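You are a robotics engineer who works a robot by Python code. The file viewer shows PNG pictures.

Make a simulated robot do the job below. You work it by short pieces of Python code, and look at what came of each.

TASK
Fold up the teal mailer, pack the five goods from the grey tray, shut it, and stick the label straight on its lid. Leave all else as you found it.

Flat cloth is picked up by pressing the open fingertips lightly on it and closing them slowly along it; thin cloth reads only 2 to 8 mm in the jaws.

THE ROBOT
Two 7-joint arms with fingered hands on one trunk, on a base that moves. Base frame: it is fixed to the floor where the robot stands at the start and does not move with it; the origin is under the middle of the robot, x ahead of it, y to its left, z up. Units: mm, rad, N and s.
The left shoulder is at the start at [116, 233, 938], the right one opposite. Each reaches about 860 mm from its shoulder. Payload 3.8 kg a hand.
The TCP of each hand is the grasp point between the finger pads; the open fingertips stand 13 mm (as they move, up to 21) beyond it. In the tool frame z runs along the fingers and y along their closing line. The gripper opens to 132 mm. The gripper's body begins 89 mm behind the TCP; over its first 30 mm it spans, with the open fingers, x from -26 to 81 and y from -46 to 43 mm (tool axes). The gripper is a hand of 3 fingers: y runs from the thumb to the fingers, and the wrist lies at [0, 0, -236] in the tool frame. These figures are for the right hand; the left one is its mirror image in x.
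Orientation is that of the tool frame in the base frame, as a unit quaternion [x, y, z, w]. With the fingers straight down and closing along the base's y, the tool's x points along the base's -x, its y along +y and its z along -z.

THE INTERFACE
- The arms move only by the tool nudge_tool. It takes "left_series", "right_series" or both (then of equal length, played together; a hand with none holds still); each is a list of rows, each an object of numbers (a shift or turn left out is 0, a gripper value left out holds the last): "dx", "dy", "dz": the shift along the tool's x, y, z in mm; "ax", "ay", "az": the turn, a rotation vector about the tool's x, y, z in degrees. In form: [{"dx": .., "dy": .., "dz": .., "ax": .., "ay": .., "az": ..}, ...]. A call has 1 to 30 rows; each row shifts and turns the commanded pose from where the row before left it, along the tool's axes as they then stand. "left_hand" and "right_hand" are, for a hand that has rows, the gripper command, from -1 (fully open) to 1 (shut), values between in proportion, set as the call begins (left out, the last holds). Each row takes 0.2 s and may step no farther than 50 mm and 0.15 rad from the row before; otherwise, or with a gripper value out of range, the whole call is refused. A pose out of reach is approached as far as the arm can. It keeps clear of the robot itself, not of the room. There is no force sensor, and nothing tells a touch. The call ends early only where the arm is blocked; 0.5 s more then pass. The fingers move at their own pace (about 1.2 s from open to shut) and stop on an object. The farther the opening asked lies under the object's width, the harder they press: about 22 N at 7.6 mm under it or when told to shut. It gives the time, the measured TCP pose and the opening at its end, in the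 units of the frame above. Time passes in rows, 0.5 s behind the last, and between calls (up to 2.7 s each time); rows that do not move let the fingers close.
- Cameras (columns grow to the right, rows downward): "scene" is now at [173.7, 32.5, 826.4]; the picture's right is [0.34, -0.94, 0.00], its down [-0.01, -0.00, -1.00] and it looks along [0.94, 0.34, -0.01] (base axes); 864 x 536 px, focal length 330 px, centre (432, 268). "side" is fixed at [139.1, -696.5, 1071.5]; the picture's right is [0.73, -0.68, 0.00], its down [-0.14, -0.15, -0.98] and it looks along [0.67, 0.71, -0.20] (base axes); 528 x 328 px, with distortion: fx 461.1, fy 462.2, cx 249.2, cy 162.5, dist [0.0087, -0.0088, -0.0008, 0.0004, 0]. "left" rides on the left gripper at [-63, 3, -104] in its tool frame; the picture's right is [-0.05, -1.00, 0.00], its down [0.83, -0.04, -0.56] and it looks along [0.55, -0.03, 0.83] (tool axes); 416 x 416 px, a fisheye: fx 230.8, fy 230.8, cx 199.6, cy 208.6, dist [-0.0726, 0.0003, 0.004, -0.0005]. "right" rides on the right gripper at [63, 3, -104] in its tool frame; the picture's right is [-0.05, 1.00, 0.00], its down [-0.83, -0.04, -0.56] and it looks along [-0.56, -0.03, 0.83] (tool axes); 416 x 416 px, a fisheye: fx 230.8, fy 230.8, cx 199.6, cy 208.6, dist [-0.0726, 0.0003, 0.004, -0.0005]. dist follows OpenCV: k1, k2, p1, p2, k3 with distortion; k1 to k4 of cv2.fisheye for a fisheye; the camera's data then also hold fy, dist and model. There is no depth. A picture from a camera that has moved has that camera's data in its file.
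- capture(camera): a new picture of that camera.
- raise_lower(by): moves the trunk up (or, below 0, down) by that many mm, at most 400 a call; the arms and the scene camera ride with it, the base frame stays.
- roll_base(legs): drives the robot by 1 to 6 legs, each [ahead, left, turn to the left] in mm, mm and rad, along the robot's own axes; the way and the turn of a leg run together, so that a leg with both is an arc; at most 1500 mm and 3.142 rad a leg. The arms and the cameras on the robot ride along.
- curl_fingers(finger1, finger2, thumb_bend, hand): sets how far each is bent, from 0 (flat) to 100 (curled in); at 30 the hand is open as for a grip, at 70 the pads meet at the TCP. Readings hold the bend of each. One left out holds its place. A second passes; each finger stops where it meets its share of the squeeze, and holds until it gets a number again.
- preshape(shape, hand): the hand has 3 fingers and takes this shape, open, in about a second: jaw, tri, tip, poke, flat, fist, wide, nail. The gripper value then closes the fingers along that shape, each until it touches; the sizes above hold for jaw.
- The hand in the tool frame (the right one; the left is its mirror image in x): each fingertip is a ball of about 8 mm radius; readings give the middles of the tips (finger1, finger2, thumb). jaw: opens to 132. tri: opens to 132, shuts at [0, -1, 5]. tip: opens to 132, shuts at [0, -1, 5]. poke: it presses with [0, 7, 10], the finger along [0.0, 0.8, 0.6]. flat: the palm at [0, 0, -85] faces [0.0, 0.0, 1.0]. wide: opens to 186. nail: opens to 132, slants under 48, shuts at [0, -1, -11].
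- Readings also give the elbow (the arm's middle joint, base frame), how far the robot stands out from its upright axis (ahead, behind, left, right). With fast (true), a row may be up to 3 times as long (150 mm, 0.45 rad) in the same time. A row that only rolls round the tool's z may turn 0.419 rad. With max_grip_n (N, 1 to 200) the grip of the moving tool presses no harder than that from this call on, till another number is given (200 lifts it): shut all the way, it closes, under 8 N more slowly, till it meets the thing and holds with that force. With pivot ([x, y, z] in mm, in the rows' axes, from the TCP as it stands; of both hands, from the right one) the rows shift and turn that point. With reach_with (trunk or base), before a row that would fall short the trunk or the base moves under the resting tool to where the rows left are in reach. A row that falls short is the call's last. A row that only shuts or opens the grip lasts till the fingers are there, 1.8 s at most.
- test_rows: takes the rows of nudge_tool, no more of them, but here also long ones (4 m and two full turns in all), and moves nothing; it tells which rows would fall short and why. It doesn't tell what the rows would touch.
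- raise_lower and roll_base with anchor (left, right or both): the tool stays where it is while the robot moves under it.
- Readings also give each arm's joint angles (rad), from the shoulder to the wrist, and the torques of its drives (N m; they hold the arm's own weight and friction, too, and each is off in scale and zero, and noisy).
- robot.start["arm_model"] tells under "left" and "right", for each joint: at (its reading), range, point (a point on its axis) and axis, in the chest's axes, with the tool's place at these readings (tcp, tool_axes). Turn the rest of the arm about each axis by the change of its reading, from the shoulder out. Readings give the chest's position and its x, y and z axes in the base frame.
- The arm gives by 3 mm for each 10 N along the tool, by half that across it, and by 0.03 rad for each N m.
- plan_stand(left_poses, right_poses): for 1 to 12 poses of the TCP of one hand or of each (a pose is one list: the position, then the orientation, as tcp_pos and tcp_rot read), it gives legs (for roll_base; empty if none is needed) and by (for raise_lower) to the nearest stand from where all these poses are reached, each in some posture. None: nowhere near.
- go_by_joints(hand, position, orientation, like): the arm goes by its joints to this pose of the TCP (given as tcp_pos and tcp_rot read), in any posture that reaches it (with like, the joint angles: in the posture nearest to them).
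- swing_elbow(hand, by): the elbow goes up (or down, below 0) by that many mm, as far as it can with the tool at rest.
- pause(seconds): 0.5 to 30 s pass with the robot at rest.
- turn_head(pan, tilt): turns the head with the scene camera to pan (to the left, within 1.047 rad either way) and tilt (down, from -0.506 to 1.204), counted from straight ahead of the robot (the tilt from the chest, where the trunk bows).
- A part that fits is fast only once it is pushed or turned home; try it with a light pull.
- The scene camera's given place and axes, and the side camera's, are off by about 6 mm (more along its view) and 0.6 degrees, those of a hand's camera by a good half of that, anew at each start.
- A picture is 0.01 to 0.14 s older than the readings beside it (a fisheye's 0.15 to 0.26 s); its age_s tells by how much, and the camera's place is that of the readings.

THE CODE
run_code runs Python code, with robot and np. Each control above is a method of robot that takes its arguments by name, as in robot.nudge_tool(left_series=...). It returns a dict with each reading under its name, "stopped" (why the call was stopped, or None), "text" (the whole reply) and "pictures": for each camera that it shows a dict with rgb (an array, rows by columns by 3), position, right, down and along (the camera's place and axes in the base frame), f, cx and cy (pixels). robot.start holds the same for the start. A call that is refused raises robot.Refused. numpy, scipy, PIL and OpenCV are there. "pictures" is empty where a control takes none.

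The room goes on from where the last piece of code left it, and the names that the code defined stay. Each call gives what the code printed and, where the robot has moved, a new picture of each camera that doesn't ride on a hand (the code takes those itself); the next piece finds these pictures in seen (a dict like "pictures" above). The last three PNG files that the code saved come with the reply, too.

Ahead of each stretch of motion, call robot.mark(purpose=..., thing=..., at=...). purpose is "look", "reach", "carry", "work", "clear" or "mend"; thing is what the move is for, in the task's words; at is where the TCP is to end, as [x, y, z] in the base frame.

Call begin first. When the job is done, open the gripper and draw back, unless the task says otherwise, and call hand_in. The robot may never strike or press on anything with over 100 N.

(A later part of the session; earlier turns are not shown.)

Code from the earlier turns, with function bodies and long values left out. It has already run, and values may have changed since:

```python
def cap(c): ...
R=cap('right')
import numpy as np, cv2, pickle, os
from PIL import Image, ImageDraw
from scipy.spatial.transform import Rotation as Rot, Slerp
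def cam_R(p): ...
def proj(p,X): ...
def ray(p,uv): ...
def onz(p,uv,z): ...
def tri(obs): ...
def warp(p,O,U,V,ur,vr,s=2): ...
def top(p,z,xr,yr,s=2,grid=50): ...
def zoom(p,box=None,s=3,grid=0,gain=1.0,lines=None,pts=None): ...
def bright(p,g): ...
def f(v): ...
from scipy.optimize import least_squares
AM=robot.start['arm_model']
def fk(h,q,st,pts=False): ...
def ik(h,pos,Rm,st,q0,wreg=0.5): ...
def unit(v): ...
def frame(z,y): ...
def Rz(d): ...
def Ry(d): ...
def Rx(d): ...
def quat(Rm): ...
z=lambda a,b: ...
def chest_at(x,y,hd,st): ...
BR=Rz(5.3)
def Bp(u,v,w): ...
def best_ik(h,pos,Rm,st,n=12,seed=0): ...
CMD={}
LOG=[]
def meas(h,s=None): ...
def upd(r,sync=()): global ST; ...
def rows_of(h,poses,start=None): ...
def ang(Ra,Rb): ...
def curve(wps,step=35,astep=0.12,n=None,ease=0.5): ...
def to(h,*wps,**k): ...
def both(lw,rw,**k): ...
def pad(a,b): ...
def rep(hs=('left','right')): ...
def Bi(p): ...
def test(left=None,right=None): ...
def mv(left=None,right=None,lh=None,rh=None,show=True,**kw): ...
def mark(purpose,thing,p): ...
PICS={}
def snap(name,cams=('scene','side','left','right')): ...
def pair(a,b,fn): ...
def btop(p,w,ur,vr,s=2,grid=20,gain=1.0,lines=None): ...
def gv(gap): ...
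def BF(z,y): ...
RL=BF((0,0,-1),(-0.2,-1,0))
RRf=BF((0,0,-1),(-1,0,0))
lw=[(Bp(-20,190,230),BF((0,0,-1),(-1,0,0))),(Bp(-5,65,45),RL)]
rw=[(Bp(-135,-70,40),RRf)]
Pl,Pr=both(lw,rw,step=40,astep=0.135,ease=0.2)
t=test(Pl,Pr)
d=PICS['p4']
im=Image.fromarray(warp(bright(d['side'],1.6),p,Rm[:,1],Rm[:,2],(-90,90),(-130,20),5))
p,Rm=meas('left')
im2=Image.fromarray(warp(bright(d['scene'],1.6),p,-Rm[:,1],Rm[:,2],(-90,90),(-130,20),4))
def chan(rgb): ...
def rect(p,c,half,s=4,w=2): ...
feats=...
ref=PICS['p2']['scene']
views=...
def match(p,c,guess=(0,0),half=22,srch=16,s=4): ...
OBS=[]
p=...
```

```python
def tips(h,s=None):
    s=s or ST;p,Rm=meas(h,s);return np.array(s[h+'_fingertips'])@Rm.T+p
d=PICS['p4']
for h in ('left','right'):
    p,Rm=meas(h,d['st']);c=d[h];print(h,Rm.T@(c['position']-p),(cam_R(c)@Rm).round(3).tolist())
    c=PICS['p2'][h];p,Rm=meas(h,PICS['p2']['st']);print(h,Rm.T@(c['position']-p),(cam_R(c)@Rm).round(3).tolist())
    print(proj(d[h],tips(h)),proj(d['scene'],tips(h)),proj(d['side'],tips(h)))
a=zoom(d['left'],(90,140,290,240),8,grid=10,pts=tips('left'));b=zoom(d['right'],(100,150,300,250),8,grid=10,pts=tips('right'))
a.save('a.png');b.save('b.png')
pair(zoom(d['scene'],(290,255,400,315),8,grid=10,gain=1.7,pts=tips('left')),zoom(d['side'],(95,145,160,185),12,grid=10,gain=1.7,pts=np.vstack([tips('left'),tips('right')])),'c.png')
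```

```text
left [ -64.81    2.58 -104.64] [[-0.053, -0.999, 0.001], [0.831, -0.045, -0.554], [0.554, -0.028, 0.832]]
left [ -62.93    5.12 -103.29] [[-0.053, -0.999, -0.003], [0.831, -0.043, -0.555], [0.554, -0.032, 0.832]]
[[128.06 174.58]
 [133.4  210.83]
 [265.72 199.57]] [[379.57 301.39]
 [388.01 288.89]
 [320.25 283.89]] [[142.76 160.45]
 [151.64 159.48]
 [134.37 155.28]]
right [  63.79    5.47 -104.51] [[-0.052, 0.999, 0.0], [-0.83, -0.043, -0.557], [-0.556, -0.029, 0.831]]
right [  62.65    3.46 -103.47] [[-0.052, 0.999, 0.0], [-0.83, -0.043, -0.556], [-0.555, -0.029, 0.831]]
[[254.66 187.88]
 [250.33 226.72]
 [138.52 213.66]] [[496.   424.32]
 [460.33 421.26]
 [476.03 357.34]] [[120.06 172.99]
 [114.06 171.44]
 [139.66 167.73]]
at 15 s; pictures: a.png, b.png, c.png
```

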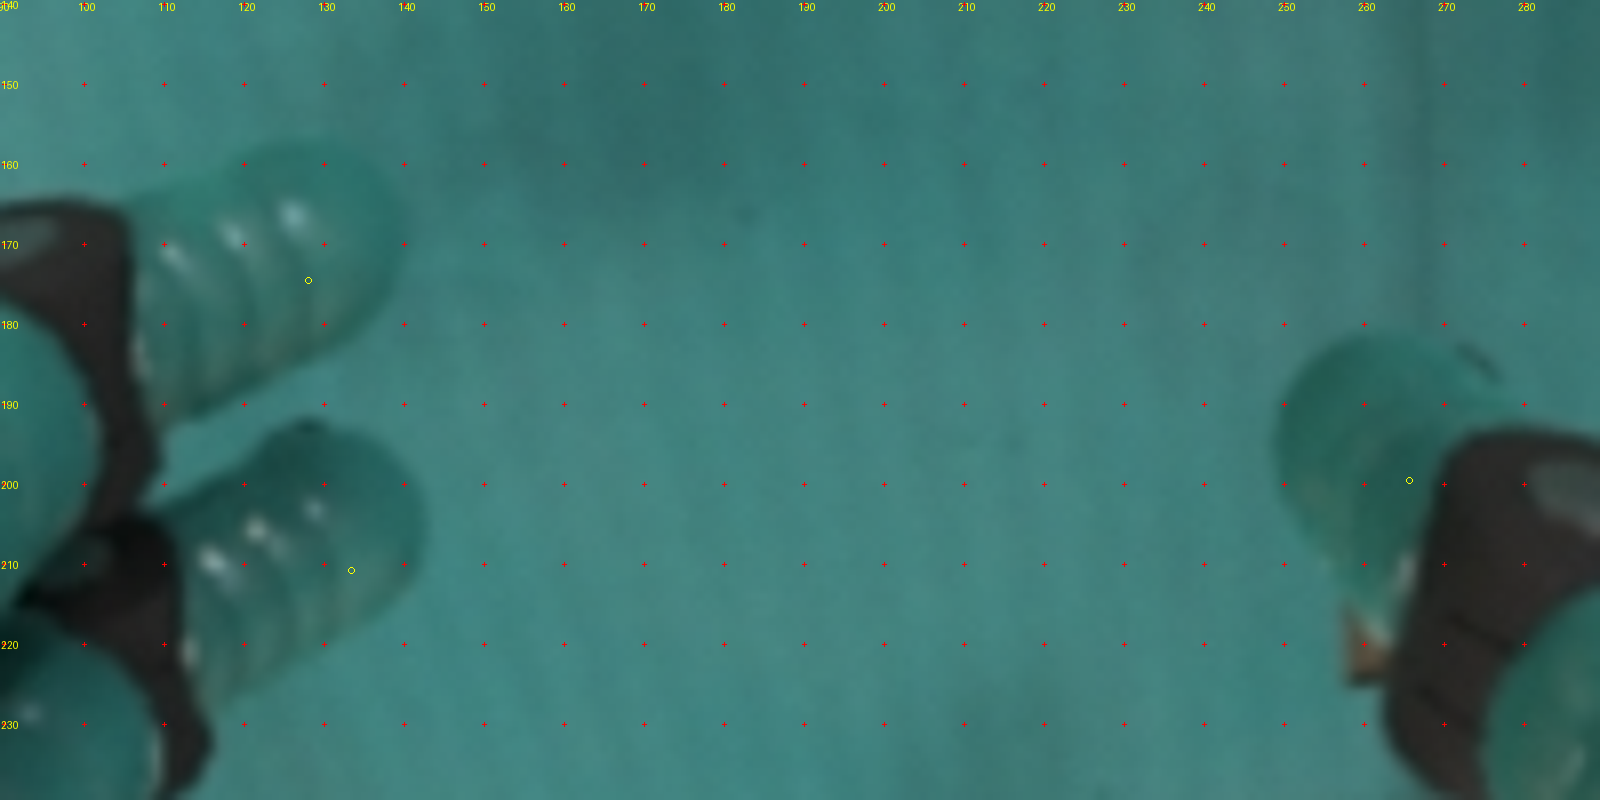

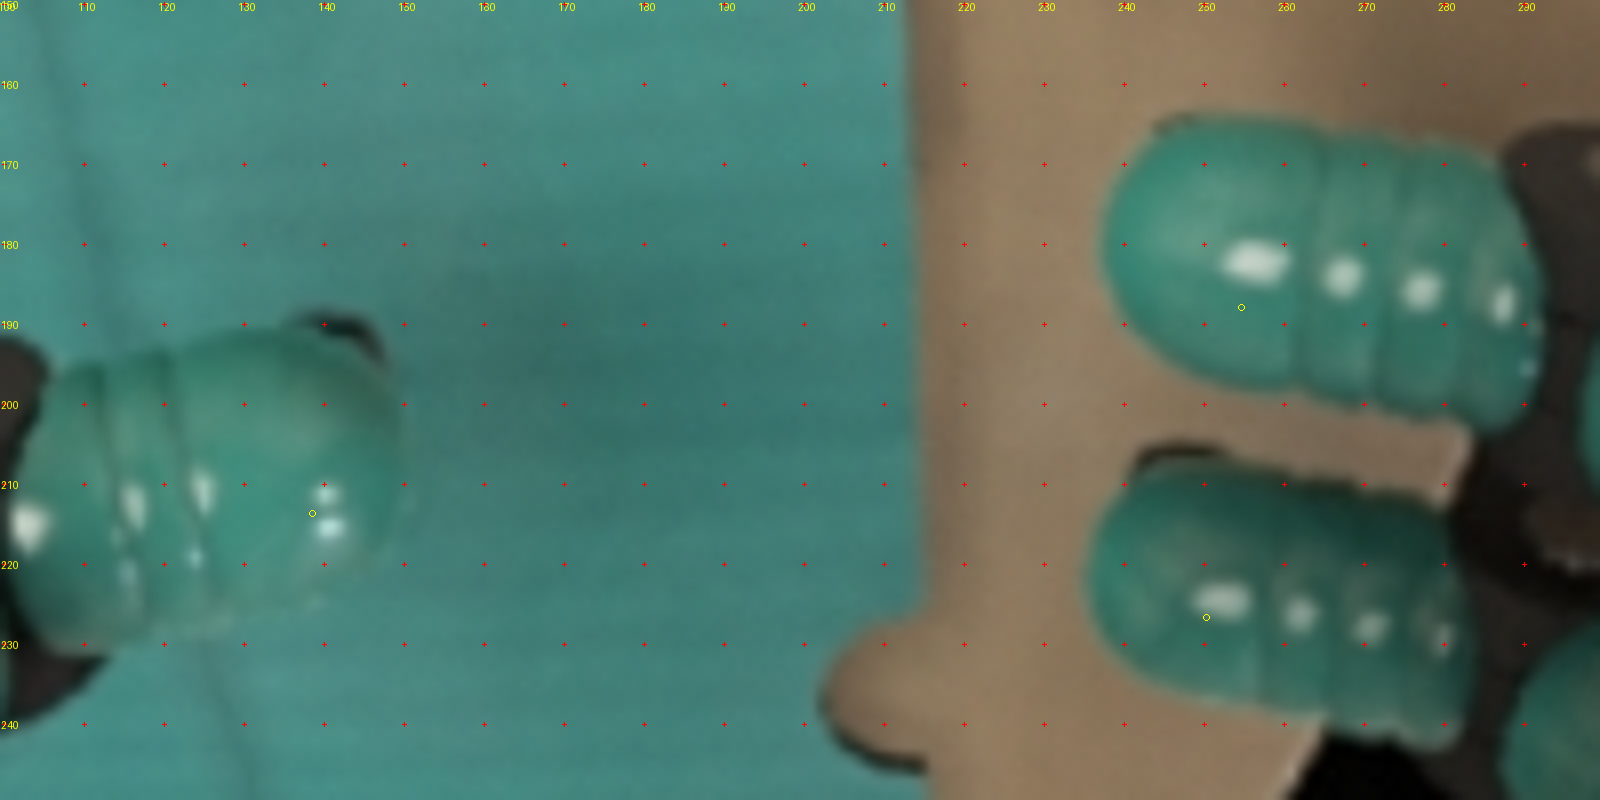

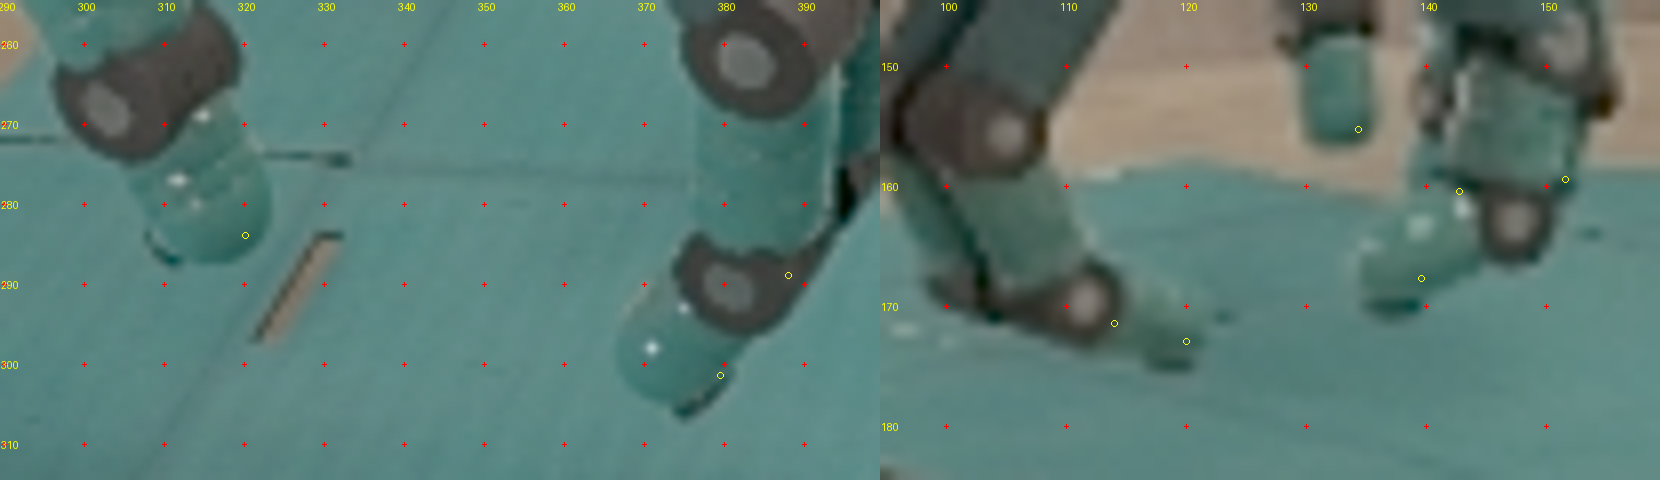

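```python
rc=robot.capture(camera='left');print(rc.keys());print(rc['text'][:600])
print(rc['pictures']['left']['position'],PICS['p4']['left']['position'])
for h in ('left','right'):
    p,Rm=meas(h,robot.start);c=robot.start['pictures'][h];print(h,Rm.T@(c['position']-p))
print(seen['scene']['position'],PICS['p4']['scene']['position'])
```

```text
dict_keys(['stopped', 'text', 'taken', 'pictures'])
taken
[666.  346.  953.9] [666.  346.  953.9]
left [ -64.5    5.5 -102.7]
right [  62.5    4.  -103.1]
[ 453.5  202.2 1053.5] [ 453.5  202.2 1053.5]
at 15 s; pictures: none, as the robot has not moved
```

```python
def corr(p,x):
    q=dict(p);M=cam_R(p);M2=Rot.from_rotvec(np.radians(x[3:6])).as_matrix()@M
    q['position']=np.array(p['position'])+M.T@x[:3];q['right'],q['down'],q['along']=M2;return q
def toolcam(h,p):
    sx=-1 if h=='left' else 1
    q=dict(p);q['position']=np.array([63*sx,3,-104.])
    M=np.array([[-0.0525,-0.999,0],[0.831,-0.044,-0.555],[0.554,-0.029,0.832]]) if h=='left' else np.array([[-0.0525,0.999,0],[-0.831,-0.044,-0.555],[-0.555,-0.029,0.831]])
    q['right'],q['down'],q['along']=M;return q
st4=PICS['p4']['st']
views['s4']=('scene',PICS['p4']['scene'])
OB2=[o for o in OBS if not (o[0]=='r4' and o[1] in(5,6)) and o[1] not in (17,16)]
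for i in (5,6,7,8,9,10,13,4):
    m=match(views['s4'][1],feats[i],np.zeros(2))
    if m and m[1]>0.9: OB2.append(('s4',i,proj(views['s4'][1],Bp(feats[i][0]+m[0][0],feats[i][1]+m[0][1],2))[0]))
for i in (4,5,6,7,8,13,18,19,20,21):
    m=match(views['d'][1],feats[i],np.array([16.,24]),half=25,srch=22)
    if m and m[1]>0.85: OB2.append(('d',i,proj(views['d'][1],Bp(feats[i][0]+m[0][0],feats[i][1]+m[0][1],2))[0]));print(i,m)
TIPO=[('left',0,(126.5,170.5)),('left',1,(130,206)),('left',2,(262.5,194.5)),('right',0,(253.5,180.5)),('right',1,(249.5,222)),('right',2,(132.5,208))]
TIPS=[('s4','left',2,(315.5,279.8)),('s4','left',0,(373.5,298)),('d','left',2,(132.8,153.5)),('d','right',0,(118.7,171.3)),('d','right',2,(137.7,166.3))]
cn=['scene','left','right','side'];vk=list(views)
def unpack(x):
    C={c:x[6*i:6*i+6] for i,c in enumerate(cn)};V={k:x[24+6*i:30+6*i] for i,k in enumerate(vk)};o=24+6*len(vk)
    return C,V,x[o],x[o+1:o+7].reshape(2,3),x[o+7:].reshape(-1,2)
def res(x):
    C,V,w,dT,Fp=unpack(x);out=[]
    P={k:corr(corr(views[k][1],C[views[k][0]]),V[k]) for k in vk}
    for k,i,uv in OB2: out.append((proj(P[k],Bp(Fp[i,0],Fp[i,1],w))[0]-uv)/0.6)
    for h,i,uv in TIPO: out.append((proj(corr(toolcam(h,PICS['p4'][h]),C[h]),st4[h+'_fingertips'][i])[0]-uv)/0.9)
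    for k,h,i,uv in TIPS: out.append((proj(P[k],tips(h,st4)[i]+dT[int(h=='right')])[0]-uv)/0.6)
    for j,(h,k) in enumerate((('left','l4'),('right','r4'))):
        p,Rm=meas(h,st4);c=corr(views[k][1],V[k]);out.append((p+dT[j]+Rm@toolcam(h,c)['position']-c['position'])/0.5)
    for c in cn: out.append(C[c]/(np.array([4,4,7,.5,.5,.5])*(1 if c in('scene','side') else .6)))
    for k in vk: out.append(V[k]/(np.array([1.1,1.1,1.1,.12,.12,.12])*(0.01 if k=='d' else 1)))
    out.append(dT.ravel()/1.1);out.append((Fp-feats).ravel()/50)
    return np.concatenate(out)
x0=np.concatenate([np.zeros(24+6*len(vk)),[2],np.zeros(6),np.array(feats,float).ravel()])
s=least_squares(res,x0,loss='soft_l1');C,V,w,dT,Fp=unpack(s.x)
for c in cn: print(c,C[c])
for k in vk: print(k,V[k])
print('w',w,'dT',dT);print(np.c_[feats,Fp-feats]);print(np.sqrt(np.mean(s.fun[:2*len(OB2)]**2)),s.fun[2*len(OB2):2*len(OB2)+28])
cov=np.linalg.inv(s.jac.T@s.jac);print('sd w',np.sqrt(cov[24+6*len(vk),24+6*len(vk)]))
```

```text
scene [ 2.98  3.32 -1.11 -0.19 -0.27  0.59]
left [ 1.93  1.35 -1.06  0.07 -0.14 -0.12]
right [ 3.76  2.37  4.37  0.07 -0.16 -0.01]
side [-0.08  0.7  -1.04  0.16 -0.16  0.03]
s1 [-0.09 -0.18 -0.1  -0.01 -0.   -0.01]
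s2 [ 0.19  0.05 -0.08  0.01 -0.01 -0.01]
l1 [-0.08  0.18  0.1   0.02 -0.01  0.03]
l2 [ 0.61  0.24 -0.07  0.03 -0.06  0.01]
l4 [ 0.26  0.93  1.02 -0.04  0.03 -0.07]
r0 [-0.24  0.1  -0.01  0.02  0.01 -0.02]
r1 [-0.1   0.17 -0.03  0.02  0.    0.01]
r2 [-0.09 -0.17 -0.26 -0.02  0.01 -0.01]
r4 [-0.74  0.26  0.88 -0.01 -0.04  0.01]
d [-0.  0. -0.  0. -0.  0.]
s4 [ 0.09  0.34  0.16 -0.01  0.    0.04]
w -0.6042631194533099 dT [[-0.22  0.78  0.42]
 [-1.44 -0.24 -0.04]]
[[  43.    116.5    -1.6    -5.55]
 [ -37.    116.5    -1.95   -6.18]
 [  42.   -111.      2.1    -6.63]
 [ -38.   -112.      0.76   -6.57]
 [-140.      0.5    -1.25   -5.88]
 [ -67.    275.     -3.91   -8.72]
 [  75.    275.     -4.69   -7.87]
 [ -68.   -266.      2.53   -9.24]
 [  71.   -265.      3.67   -9.63]
 [ -72.    193.     -3.17   -7.3 ]
 [ -74.   -188.      1.43   -7.51]
 [  77.    195.     -3.34   -6.59]
 [  76.   -186.      3.54   -7.68]
 [-128.   -186.      0.36   -7.2 ]
 [ 133.    192.     -2.89   -6.3 ]
 [ 131.   -184.      4.32   -7.58]
 [ 152.    125.      0.      0.  ]
 [ 149.   -118.      0.      0.  ]
 [ 271.    177.     -1.07   -5.34]
 [ 266.   -167.      7.6    -7.16]
 [ 294.    111.      1.22   -5.06]
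 [ 292.   -102.      7.04   -6.68]]
0.2956479039964922 [-1.87 -0.65  0.33  0.55  0.39  0.12  0.26  0.   -0.05 -0.08 -0.07  0.13 -0.64  0.72  0.84  0.13  0.21 -0.02 -0.65  0.24  0.43 -0.17  0.37 -0.05  0.26  0.48
  0.07  0.04]
sd w 0.954110238103097
at 15 s; pictures: none, as the robot has not moved
```

```python
CAL={c:C[c].copy() for c in cn}
def cap(c): return corr(robot.capture(camera=c)['pictures'][c],CAL[c])
RAW=dict(PICS)
for k in list(PICS):
    PICS[k]={c:(corr(p,CAL[c]) if c in CAL else p) for c,p in RAW[k].items()}
BO=Bp(1.8,-3.9,0);BO[2]=800.2;BR=Rz(5.3+0.55);print(BO)
TH=2.2
def panels(a):
    """3D outlines in box coordinates, from fold angles (deg)"""
    g=lambda k:np.radians(a.get(k,0.));out={};e3=np.array([0,0,1.]);w0=np.array([0,0,a.get('w',1.1)])
    def child(o,d,n,t): return o,d*np.cos(t)+n*np.sin(t),n*np.cos(t)-d*np.sin(t)
    def poly(o,d,s,P): return np.array([o+d*x+s*y for x,y in P+P[:1]])
    U=np.array([1.,0,0]);Vv=np.array([0,1.,0])
    out['base']=poly(w0,U,Vv,[(-76,-120),(76,-120),(76,120),(-76,120)])
    for nm,sg in (('f',-1),('b',1)):
        o,d,n=child(w0+sg*76*U,sg*U,e3,g(nm));H=73 if nm=='f' else 72.5
        out[nm]=poly(o,d,Vv,[(0,-117.5),(H,-117.5),(H,117.5),(0,117.5)])
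        for s_,sv in (('l',1),('r',-1)):
            o2,d2,n2=child(o+sv*117.5*Vv,sv*Vv,n,g('e'+nm+s_))
            out['e'+nm+s_]=poly(o2,d2,d,[(0,2.5),(72,2.5),(72,55),(47,67.5),(0,71)])
        if nm=='b':
            o2,d2,n2=child(o+d*H,d,n,g('lid'));out['lid']=poly(o2,d2,Vv,[(0,-109),(147,-109),(147,109),(0,109)])
            o3,d3,n3=child(o2+d2*147,d2,n2,g('tuck'));out['tuck']=poly(o3,d3,Vv,[(0,-104.5),(50,-103),(62,-97),(66,-88),(66,88),(62,97),(50,103),(0,104.5)])
            for s_,sv in (('l',1),('r',-1)):
                o3,d3,n3=child(o2+sv*109*Vv,sv*Vv,n2,g('d'+s_))
                out['d'+s_]=poly(o3,d3,d2,[(0,2.5),(12,4),(25,11),(38,24),(52,44),(63.5,66),(63.5,119),(0,140)])
    for s_,sv in (('l',1),('r',-1)):
        o,d,n=child(w0+sv*120*Vv,sv*Vv,e3,g('o'+s_));out['o'+s_]=poly(o,d,U,[(0,-76),(74,-76),(74,76),(0,76)])
        o,d,n=child(o+74*d,d,n,g('s'+s_));out['s'+s_]=poly(o,d,U,[(0,-72.5),(6.5,-72.5),(6.5,72.5),(0,72.5)])
        o,d,n=child(o+6.5*d,d,n,g('i'+s_));out['i'+s_]=poly(o,d,U,[(0,-72.5),(70.5,-70.5),(70.5,70.5),(0,72.5)])
    return out
def wl(a,keys=None): return [P@BR.T+BO for k,P in panels(a).items() if keys is None or k in keys]
Ls=list(panels({}).values())
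btop(PICS['p2']['scene'],TH,(-170,380),(-300,300),2.5,gain=1.4,lines=Ls).save('a.png')
pair(btop(PICS['p4']['right'],TH,(-190,-20),(-220,20),3.5,gain=1.2,lines=Ls),btop(PICS['p4']['left'],TH,(-170,100),(0,290),2.8,gain=1.2,lines=Ls),'b.png')
rep()
```

```text
[745.15 274.28 800.2 ]
t 15.0 stopped: None
left tcp [730.9 341.2 849.4] box [-7.4 68.  49.2] err(box axes) [-1.2 -0.9  1.4] rot [-0.4 -0.1  0.1] gap 59.7 jaw [52.0, 52.0, 52.0]
   tips(box) [[-27.1, 32.5, 44.6], [-3.3, 28.1, 44.1], [0.1, 105.9, 44.6]] q [1.51, 0.787, -1.466, 1.548, -1.616, 1.302, 2.454] tau [15.99, 4.88, 6.65, -0.23, -0.04, 0.0, -0.01]
right tcp [617.8 197.8 841.4] box [-134.5  -63.1   41.2] err(box axes) [ 2.9  1.7 -1.6] rot [-0.1  0.3 -0.1] gap 40.1 nail [62.0, 62.0, 45.0]
   tips(box) [[-163.3, -74.4, 52.5], [-162.6, -51.1, 52.2], [-105.6, -63.7, 52.8]] q [1.477, 0.585, -1.433, 1.862, 1.363, -1.407, -1.548] tau [14.31, 3.6, 6.52, 0.76, -0.1, 0.02, 0.06]
at 15 s; pictures: a.png, b.png
```

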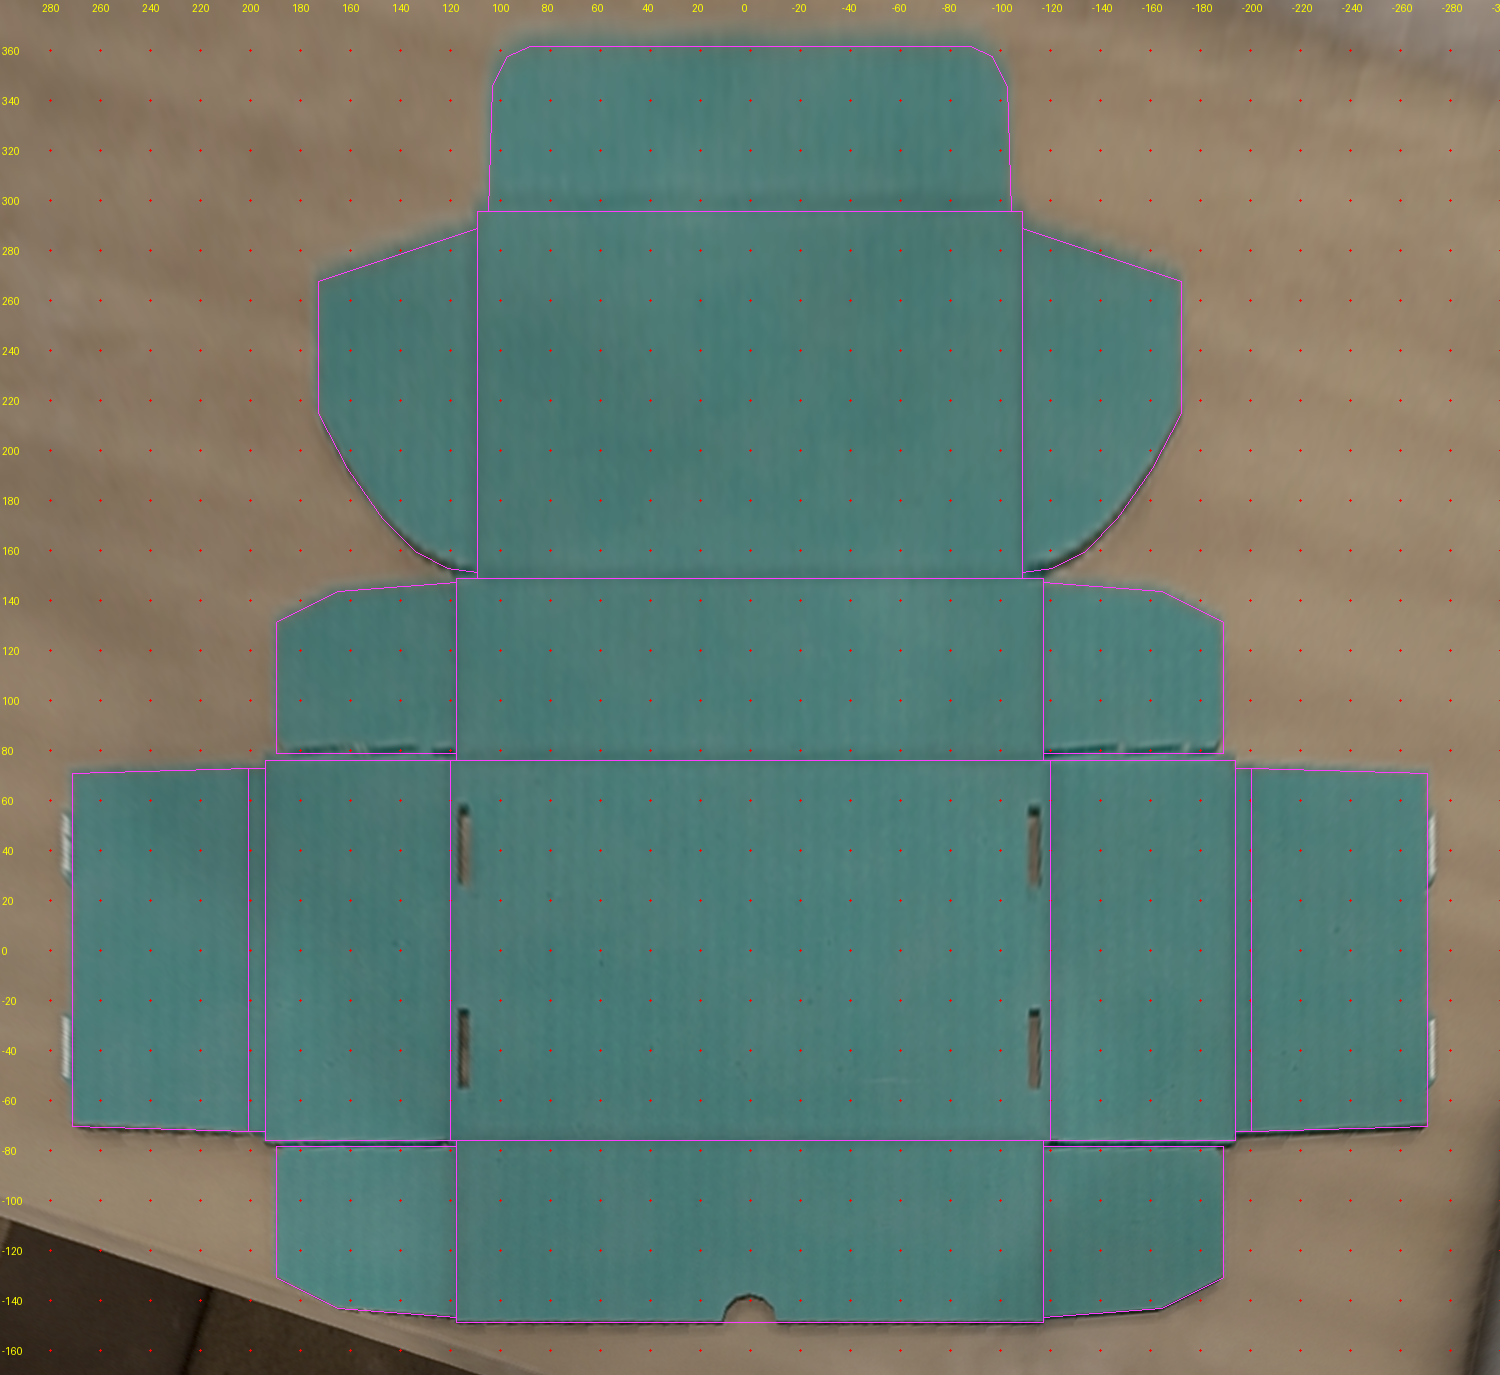

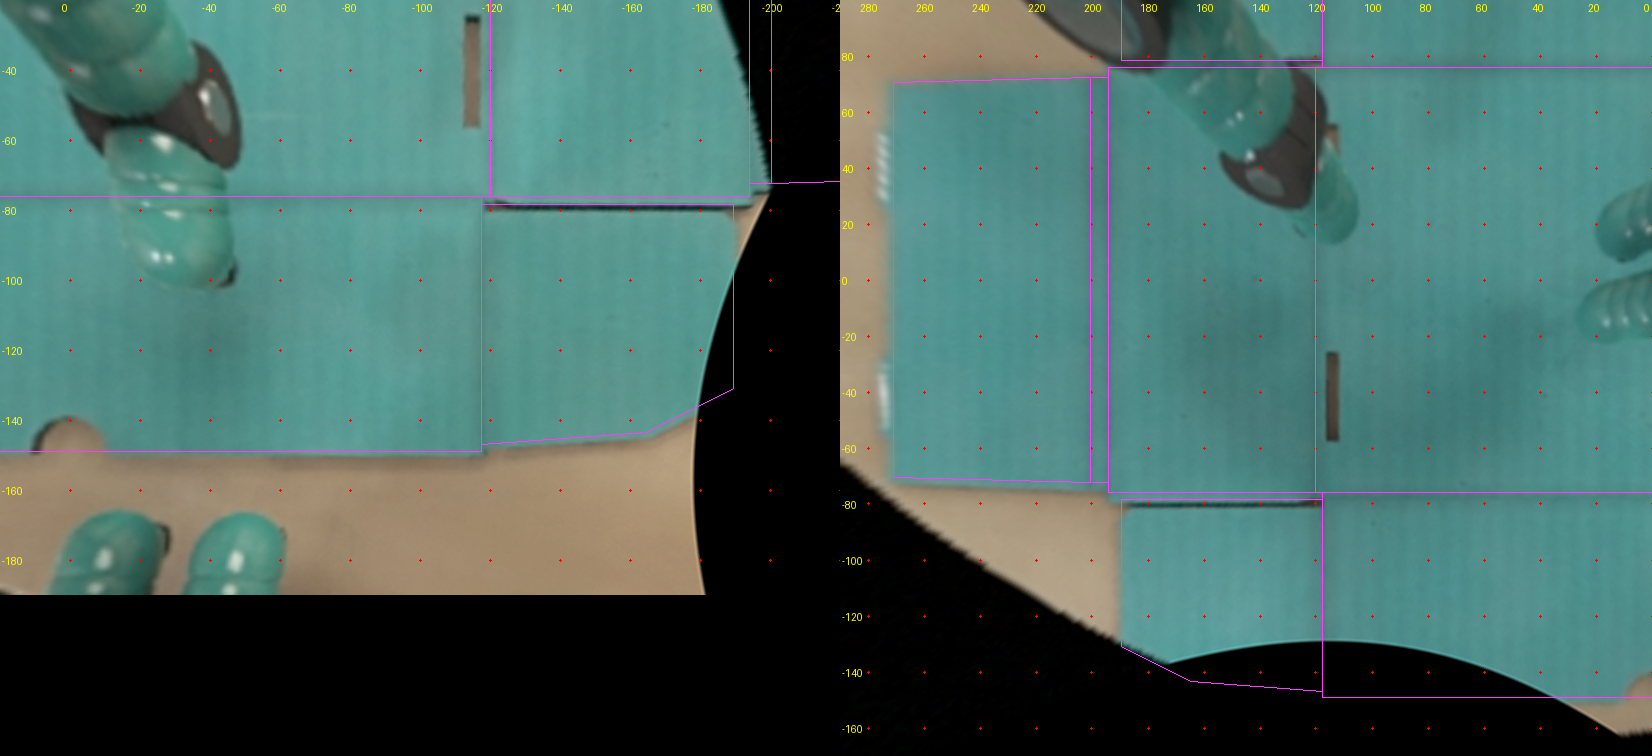

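```python
def tippose(tip_tool,Rm,uvw): return (Bp(*uvw)-Rm@np.array(tip_tool,float),Rm)
FT=np.array([0,28.5,-11.])   # middle between the two finger tips, nail shape at 40 mm
t5=np.tan(np.radians(5))
RRf=BF((t5,0,-1),(-1,0,0))
RL=CMD['left'][1]
Pl,Pr=both([(Bp(-6,68,22),RL),(Bp(-6,68,12.5),RL)],[tippose(FT,RRf,(-163,-65,18)),tippose(FT,RRf,(-163,-65,7))],step=10)
mark('reach','teal mailer',Pr[-1][0])
mv(Pl,Pr)
d=snap('p5');pair(zoom(d['right'],(100,130,320,270),4,gain=1.2),zoom(d['side'],(85,140,175,200),8,gain=1.6),'a.png')
```

```text
t 16.4 stopped: None
left tcp [732.5 339.9 817.4] box [-5.9 66.6 17.2] err(box axes) [ 0.1 -1.4  4.7] rot [-0.2 -0.1 -0.1] gap 60.3 jaw [52.0, 52.0, 52.0]
   tips(box) [[-25.5, 32.9, 12.0], [-1.9, 26.7, 12.0], [2.3, 105.4, 13.1]] q [1.461, 0.747, -1.489, 1.499, -1.658, 1.255, 2.44] tau [14.61, 3.75, 5.47, 0.06, 0.09, -0.3, -0.01]
right tcp [617.5 197.6 799. ] box [-134.8  -63.3   -1.2] err(box axes) [-1.2  1.7  0.3] rot [-0.1  0.1 -0.1] gap 40.1 nail [62.0, 62.0, 45.0]
   tips(box) [[-164.4, -74.9, 7.4], [-163.9, -51.5, 7.2], [-107.1, -63.6, 13.0]] q [1.419, 0.553, -1.511, 1.868, 1.178, -1.351, -1.485] tau [14.17, 3.14, 6.21, 0.93, -0.22, 0.05, 0.0]
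at 16 s; pictures: scene, side, a.png
```

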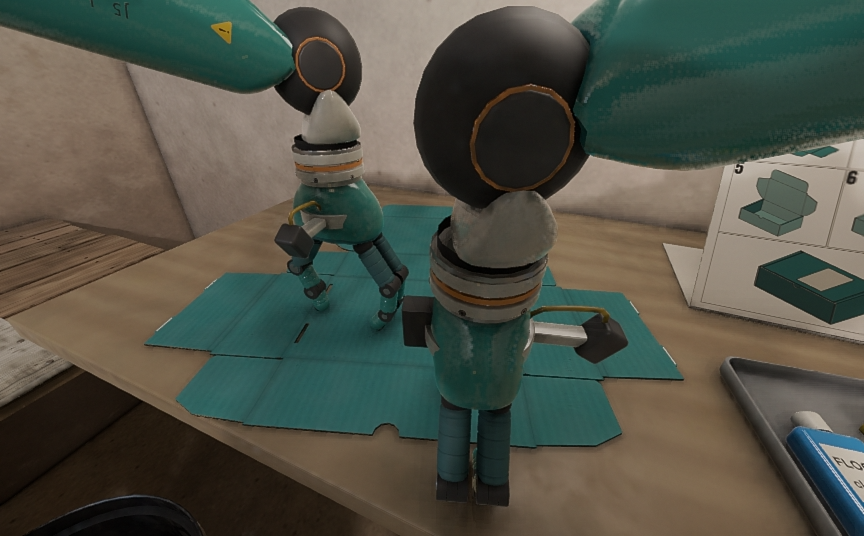

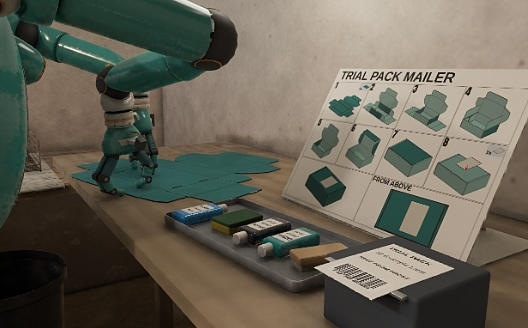

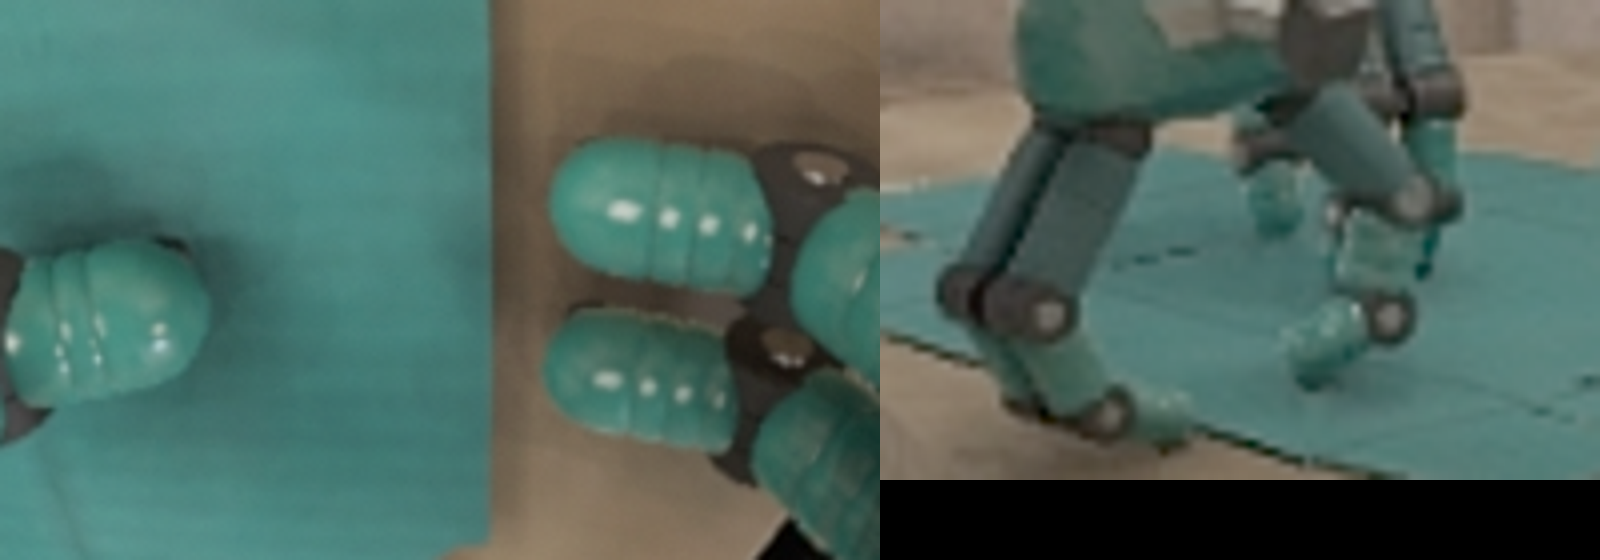

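```python
def arm(h,s):
    m=AM[h];q=s[h+'_joint angles'];Rm=np.eye(3);t=np.zeros(3);P=[];A=[]
    for i in range(7):
        p=np.array(m['point'][i]);a=unit(m['axis'][i]);P.append(Rm@p+t);A.append(Rm@a)
        Ri=Rot.from_rotvec(a*(q[i]-m['at'][i])).as_matrix();t=Rm@(p-Ri@p)+t;Rm=Rm@Ri
    Cc=np.array(s['chest axes']).T;c=np.array(s['chest position'])
    return np.array(P)@Cc.T+c,np.array(A)@Cc.T,Cc@(Rm@np.array(m['tcp'])+t)+c
def JT(P,A,x,n=7):
    J=np.cross(A,x-P)/1000;J[n:]=0;return J
def greg(h,s):
    P,A,tcp=arm(h,s)
    pts=[((P[1]+P[3])/2,2),(P[3],3),(P[5],4),((P[5]+tcp)/2,6)]
    return np.stack([JT(P,A,x,n)[:,2] for x,n in pts],1)
GM={};FREE={'left':[],'right':[]}
for h in FREE: FREE[h]=[robot.start]+LOG[:-1]
SIG=np.array([.45,.45,.35,.25,.07,.07,.05])
def fitg(h):
    X=np.vstack([np.c_[greg(h,s),np.eye(7)]/SIG[:,None] for s in FREE[h]]);y=np.concatenate([np.array(s[h+'_joint torques'])/SIG for s in FREE[h]])
    Pz=np.c_[np.zeros((7,4)),np.diag(1/SIG)];GM[h]=np.linalg.lstsq(np.vstack([X,Pz]),np.r_[y,np.zeros(7)],rcond=None)[0];return (y-X@GM[h]).reshape(-1,7)
def force(h,s=None):
    s=s or ST;P,A,tcp=arm(h,s);dt=np.array(s[h+'_joint torques'])-np.c_[greg(h,s),np.eye(7)]@GM[h]
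    J=JT(P,A,tcp)/SIG[:,None];F=-np.linalg.lstsq(J,dt/SIG,rcond=None)[0];return (BR.T@F).round(1)
for h in FREE:
    print(fitg(h).std(0),GM[h]);print([force(h,s).tolist() for s in LOG])
    print('fk box',Bi(fk(h,ST[h+'_joint angles'],ST)[0]),Bi(fk(h,LOG[-2][h+'_joint angles'],LOG[-2])[0]),'cmd',Bi(CMD[h][0]))
```

```text
[0.57 0.4  0.34 0.63 0.4  0.41 0.42] [  8.79  19.45 -27.53  46.96   0.07   0.19   0.05  -0.    -0.     0.06   0.03]
[[0.1, -0.0, -0.9], [-0.2, -0.0, 0.5], [0.2, -0.1, -0.1], [0.2, 0.1, -0.3], [-0.3, -0.0, 0.7], [-0.5, 1.3, 4.8]]
fk box [-8.15 66.73 16.45] [-7.6  67.66 50.05] cmd [-6.  68.  12.5]
[0.77 0.3  0.15 0.26 0.35 0.37 0.31] [ -4.39  29.14  42.06 -23.89   0.02   0.08   0.01  -0.12  -0.05   0.02   0.03]
[[0.1, 0.1, -0.8], [-0.2, -0.2, 0.6], [0.1, 0.0, -0.1], [-0.0, -0.0, -0.2], [-0.1, -0.0, 0.7], [-1.7, -0.3, 1.0]]
fk box [-135.67  -63.91   -0.97] [-136.16  -63.73   41.38] cmd [-133.65  -65.     -1.47]
at 16 s; pictures: none, as the robot has not moved
```

```python
def rep(hs=('left','right')):
    print('t',ST['t'],'stopped:',ST['stopped'],'chest',ST['chest position'])
    for h in hs:
        p,Rm=meas(h);e=Rot.from_matrix(Rm@CMD[h][1].T).as_rotvec(degrees=True)
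        print(h,'box',Bi(p).round(1),'err',(BR.T@(p-CMD[h][0])).round(1),'fkerr',(BR.T@(fk(h,ST[h+'_joint angles'],ST)[0]-CMD[h][0])).round(1),'rot',(BR.T@e).round(1),'F',force(h),'gap',ST[h+'_finger_gap'],ST[h+'_shape'],ST[h+'_bend'])
        print('   tips',[Bi(x).round(1).tolist() for x in tips(h)],'tool',ST[h+'_fingertips'],'q',ST[h+'_joint angles'])
Pl=[(Bp(-6,68,11),RL)]*5
Pr=[tippose(FT,RRf,(u,-65,w)) for u,w in ((-162,5),(-159,4.5),(-156,4.5),(-153,4.5),(-151,4.5))]
mark('work','teal mailer front wall',Pr[-1][0])
mv(Pl,Pr)
d=snap('p6');pair(zoom(d['right'],(100,130,320,270),4,gain=1.2),zoom(d['side'],(85,140,175,200),8,gain=1.6),'a.png')
```

```text
t 17.9 stopped: None chest [240.2, 173.5, 1178.6]
left box [-5.9 66.7 17.4] err [ 0.1 -1.3  6.4] fkerr [-0.2 -2.1  6.7] rot [-0.6 -0.1 -0.2] F [0.  1.5 8.8] gap 59.9 jaw [52.0, 52.0, 52.0]
   tips [[-25.5, 33.0, 12.4], [-2.0, 26.7, 12.4], [2.4, 104.0, 13.2]] tool [[-12.2, 37.0, 5.3], [12.1, 38.2, 5.4], [0.3, -38.3, 3.8]] q [1.459, 0.75, -1.485, 1.497, -1.656, 1.251, 2.433]
right box [-124.   -64.    -0.7] err [-2.4  1.   3.3] fkerr [-2.6  0.6  3.7] rot [ 0.   0.5 -0.1] F [-6.1 -0.9  9.1] gap 40.2 nail [62.0, 62.0, 45.0]
   tips [[-154.3, -76.0, 8.5], [-153.4, -52.3, 8.0], [-96.2, -64.3, 13.3]] tool [[12.1, 29.5, -11.5], [-11.6, 28.6, -11.0], [0.3, -28.8, -11.8]] q [1.422, 0.552, -1.503, 1.827, 1.199, -1.34, -1.529]
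at 18 s; pictures: scene, side, a.png
```

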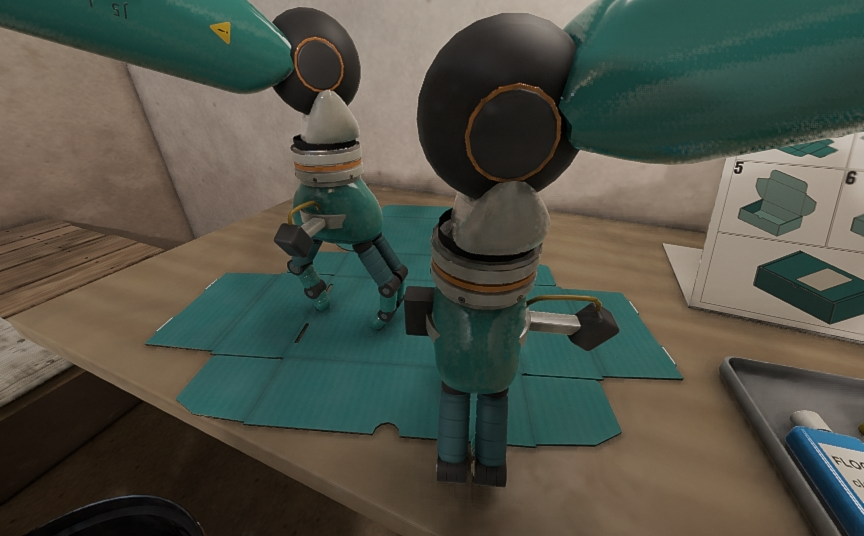

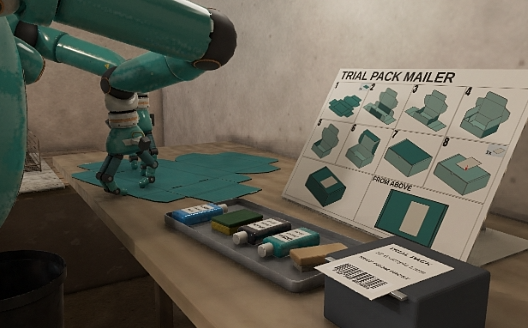

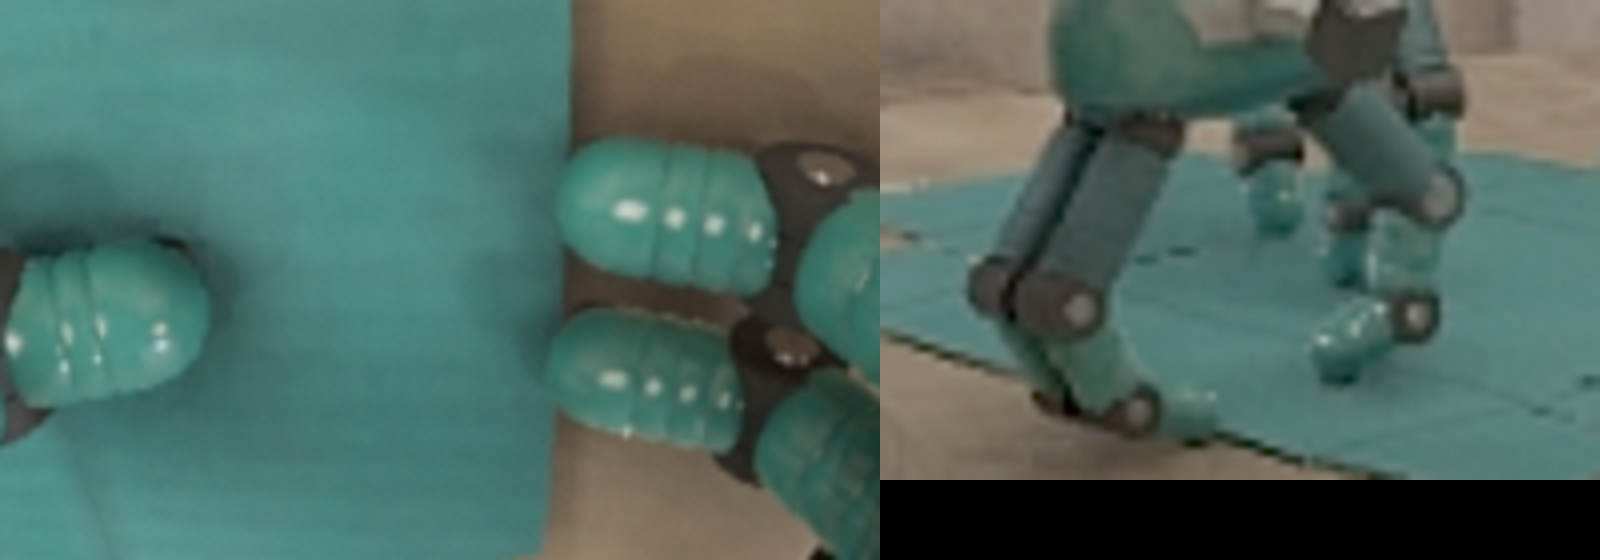

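```python
a=PICS['p5']['scene'];b=PICS['p6']['scene']
def shift(a,b,box):
    A=cv2.GaussianBlur(chan(a['rgb']),(0,0),1)[box[1]:box[3],box[0]:box[2]];B=cv2.GaussianBlur(chan(b['rgb']),(0,0),1)[box[1]:box[3],box[0]:box[2]]
    W=np.eye(2,3,dtype=np.float32);cc,W=cv2.findTransformECC(A,B,W,cv2.MOTION_TRANSLATION,(3,100,1e-6));return W[:,2].round(2)
for nm,bx in (('notch',(365,415,405,445)),('earFR',(590,415,635,455)),('innerR',(660,355,700,390)),('innerL',(135,325,175,355)),('tray',(715,350,760,400)),('dustL',(322,212,352,250))): print(nm,shift(a,b,bx))
pair(zoom(a,(360,400,640,470),3,gain=1.5),zoom(b,(360,400,640,470),3,gain=1.5),'a.png')
```

```text
notch [ 0.05 -0.43]
earFR [-0.32 -0.38]
innerR [-0.56 -0.51]
innerL [ 0.68 -0.27]
tray [-0.14 -0.13]
dustL [-0.78 -0.35]
at 18 s; pictures: a.png
```

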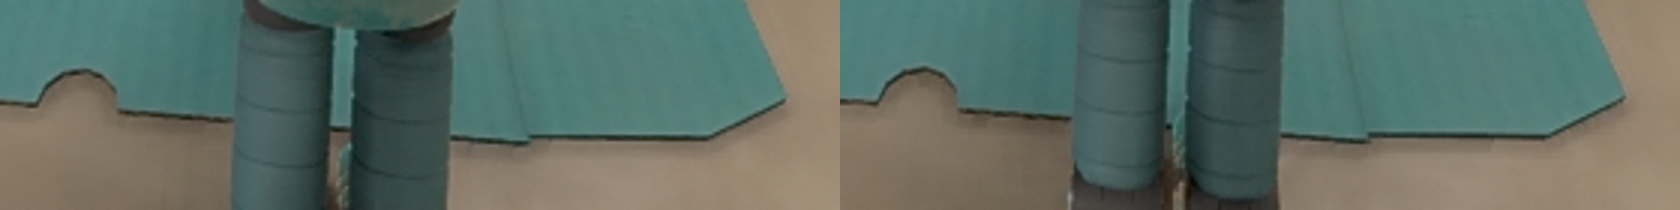

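```python
Pr=[tippose(FT,RRf,(u,-65,w)) for u,w in ((-149.5,4.5),(-147.5,4.5))]
mv(None,Pr)
d=snap('p7');b=d['scene'];a=PICS['p6']['scene']
for nm,bx in (('notch',(365,415,405,445)),('earFR',(590,415,635,455)),('innerR',(660,355,700,390)),('innerL',(135,325,175,355)),('tray',(715,350,760,400)),('dustL',(322,212,352,250))): print(nm,shift(a,b,bx))
pair(zoom(d['right'],(100,130,320,270),4,gain=1.2),zoom(d['side'],(85,140,175,200),8,gain=1.6),'a.png')
pair(zoom(a,(360,400,640,470),3,gain=1.5),zoom(b,(360,400,640,470),3,gain=1.5),'b.png')
```

```text
t 18.8 stopped: None chest [240.0, 173.6, 1178.5]
left box [-5.7 66.7 17.3] err [ 0.3 -1.3  6.3] fkerr [-0.3 -2.5  6.6] rot [-0.4 -0.3 -0.2] F [0.7 1.2 7.4] gap 59.6 jaw [52.0, 51.0, 52.0]
   tips [[-24.4, 32.1, 13.3], [-2.4, 26.8, 13.2], [3.2, 103.9, 12.7]] tool [[-11.1, 37.8, 4.1], [11.5, 38.4, 4.4], [0.9, -38.2, 4.4]] q [1.461, 0.747, -1.487, 1.496, -1.658, 1.253, 2.436]
right box [-123.5  -62.9   -0.1] err [-5.4  2.1  3.9] fkerr [-4.9  0.1  3.6] rot [ 0.2  0.7 -0.1] F [-9.7 -0.2 10.6] gap 41.4 nail [61.0, 61.0, 45.0]
   tips [[-153.8, -75.0, 9.1], [-153.8, -50.8, 8.6], [-95.7, -63.3, 13.8]] tool [[12.1, 29.5, -11.5], [-12.1, 29.6, -10.9], [0.3, -28.8, -11.8]] q [1.422, 0.553, -1.501, 1.82, 1.206, -1.339, -1.538]
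notch [ 0.52 -0.28]
earFR [-0.01 -0.76]
innerR [-0.08 -0.55]
innerL [ 0.07 -0.05]
tray [-0.13 -0.02]
dustL [0.41 0.18]
at 19 s; pictures: scene, side, a.png, b.png
```

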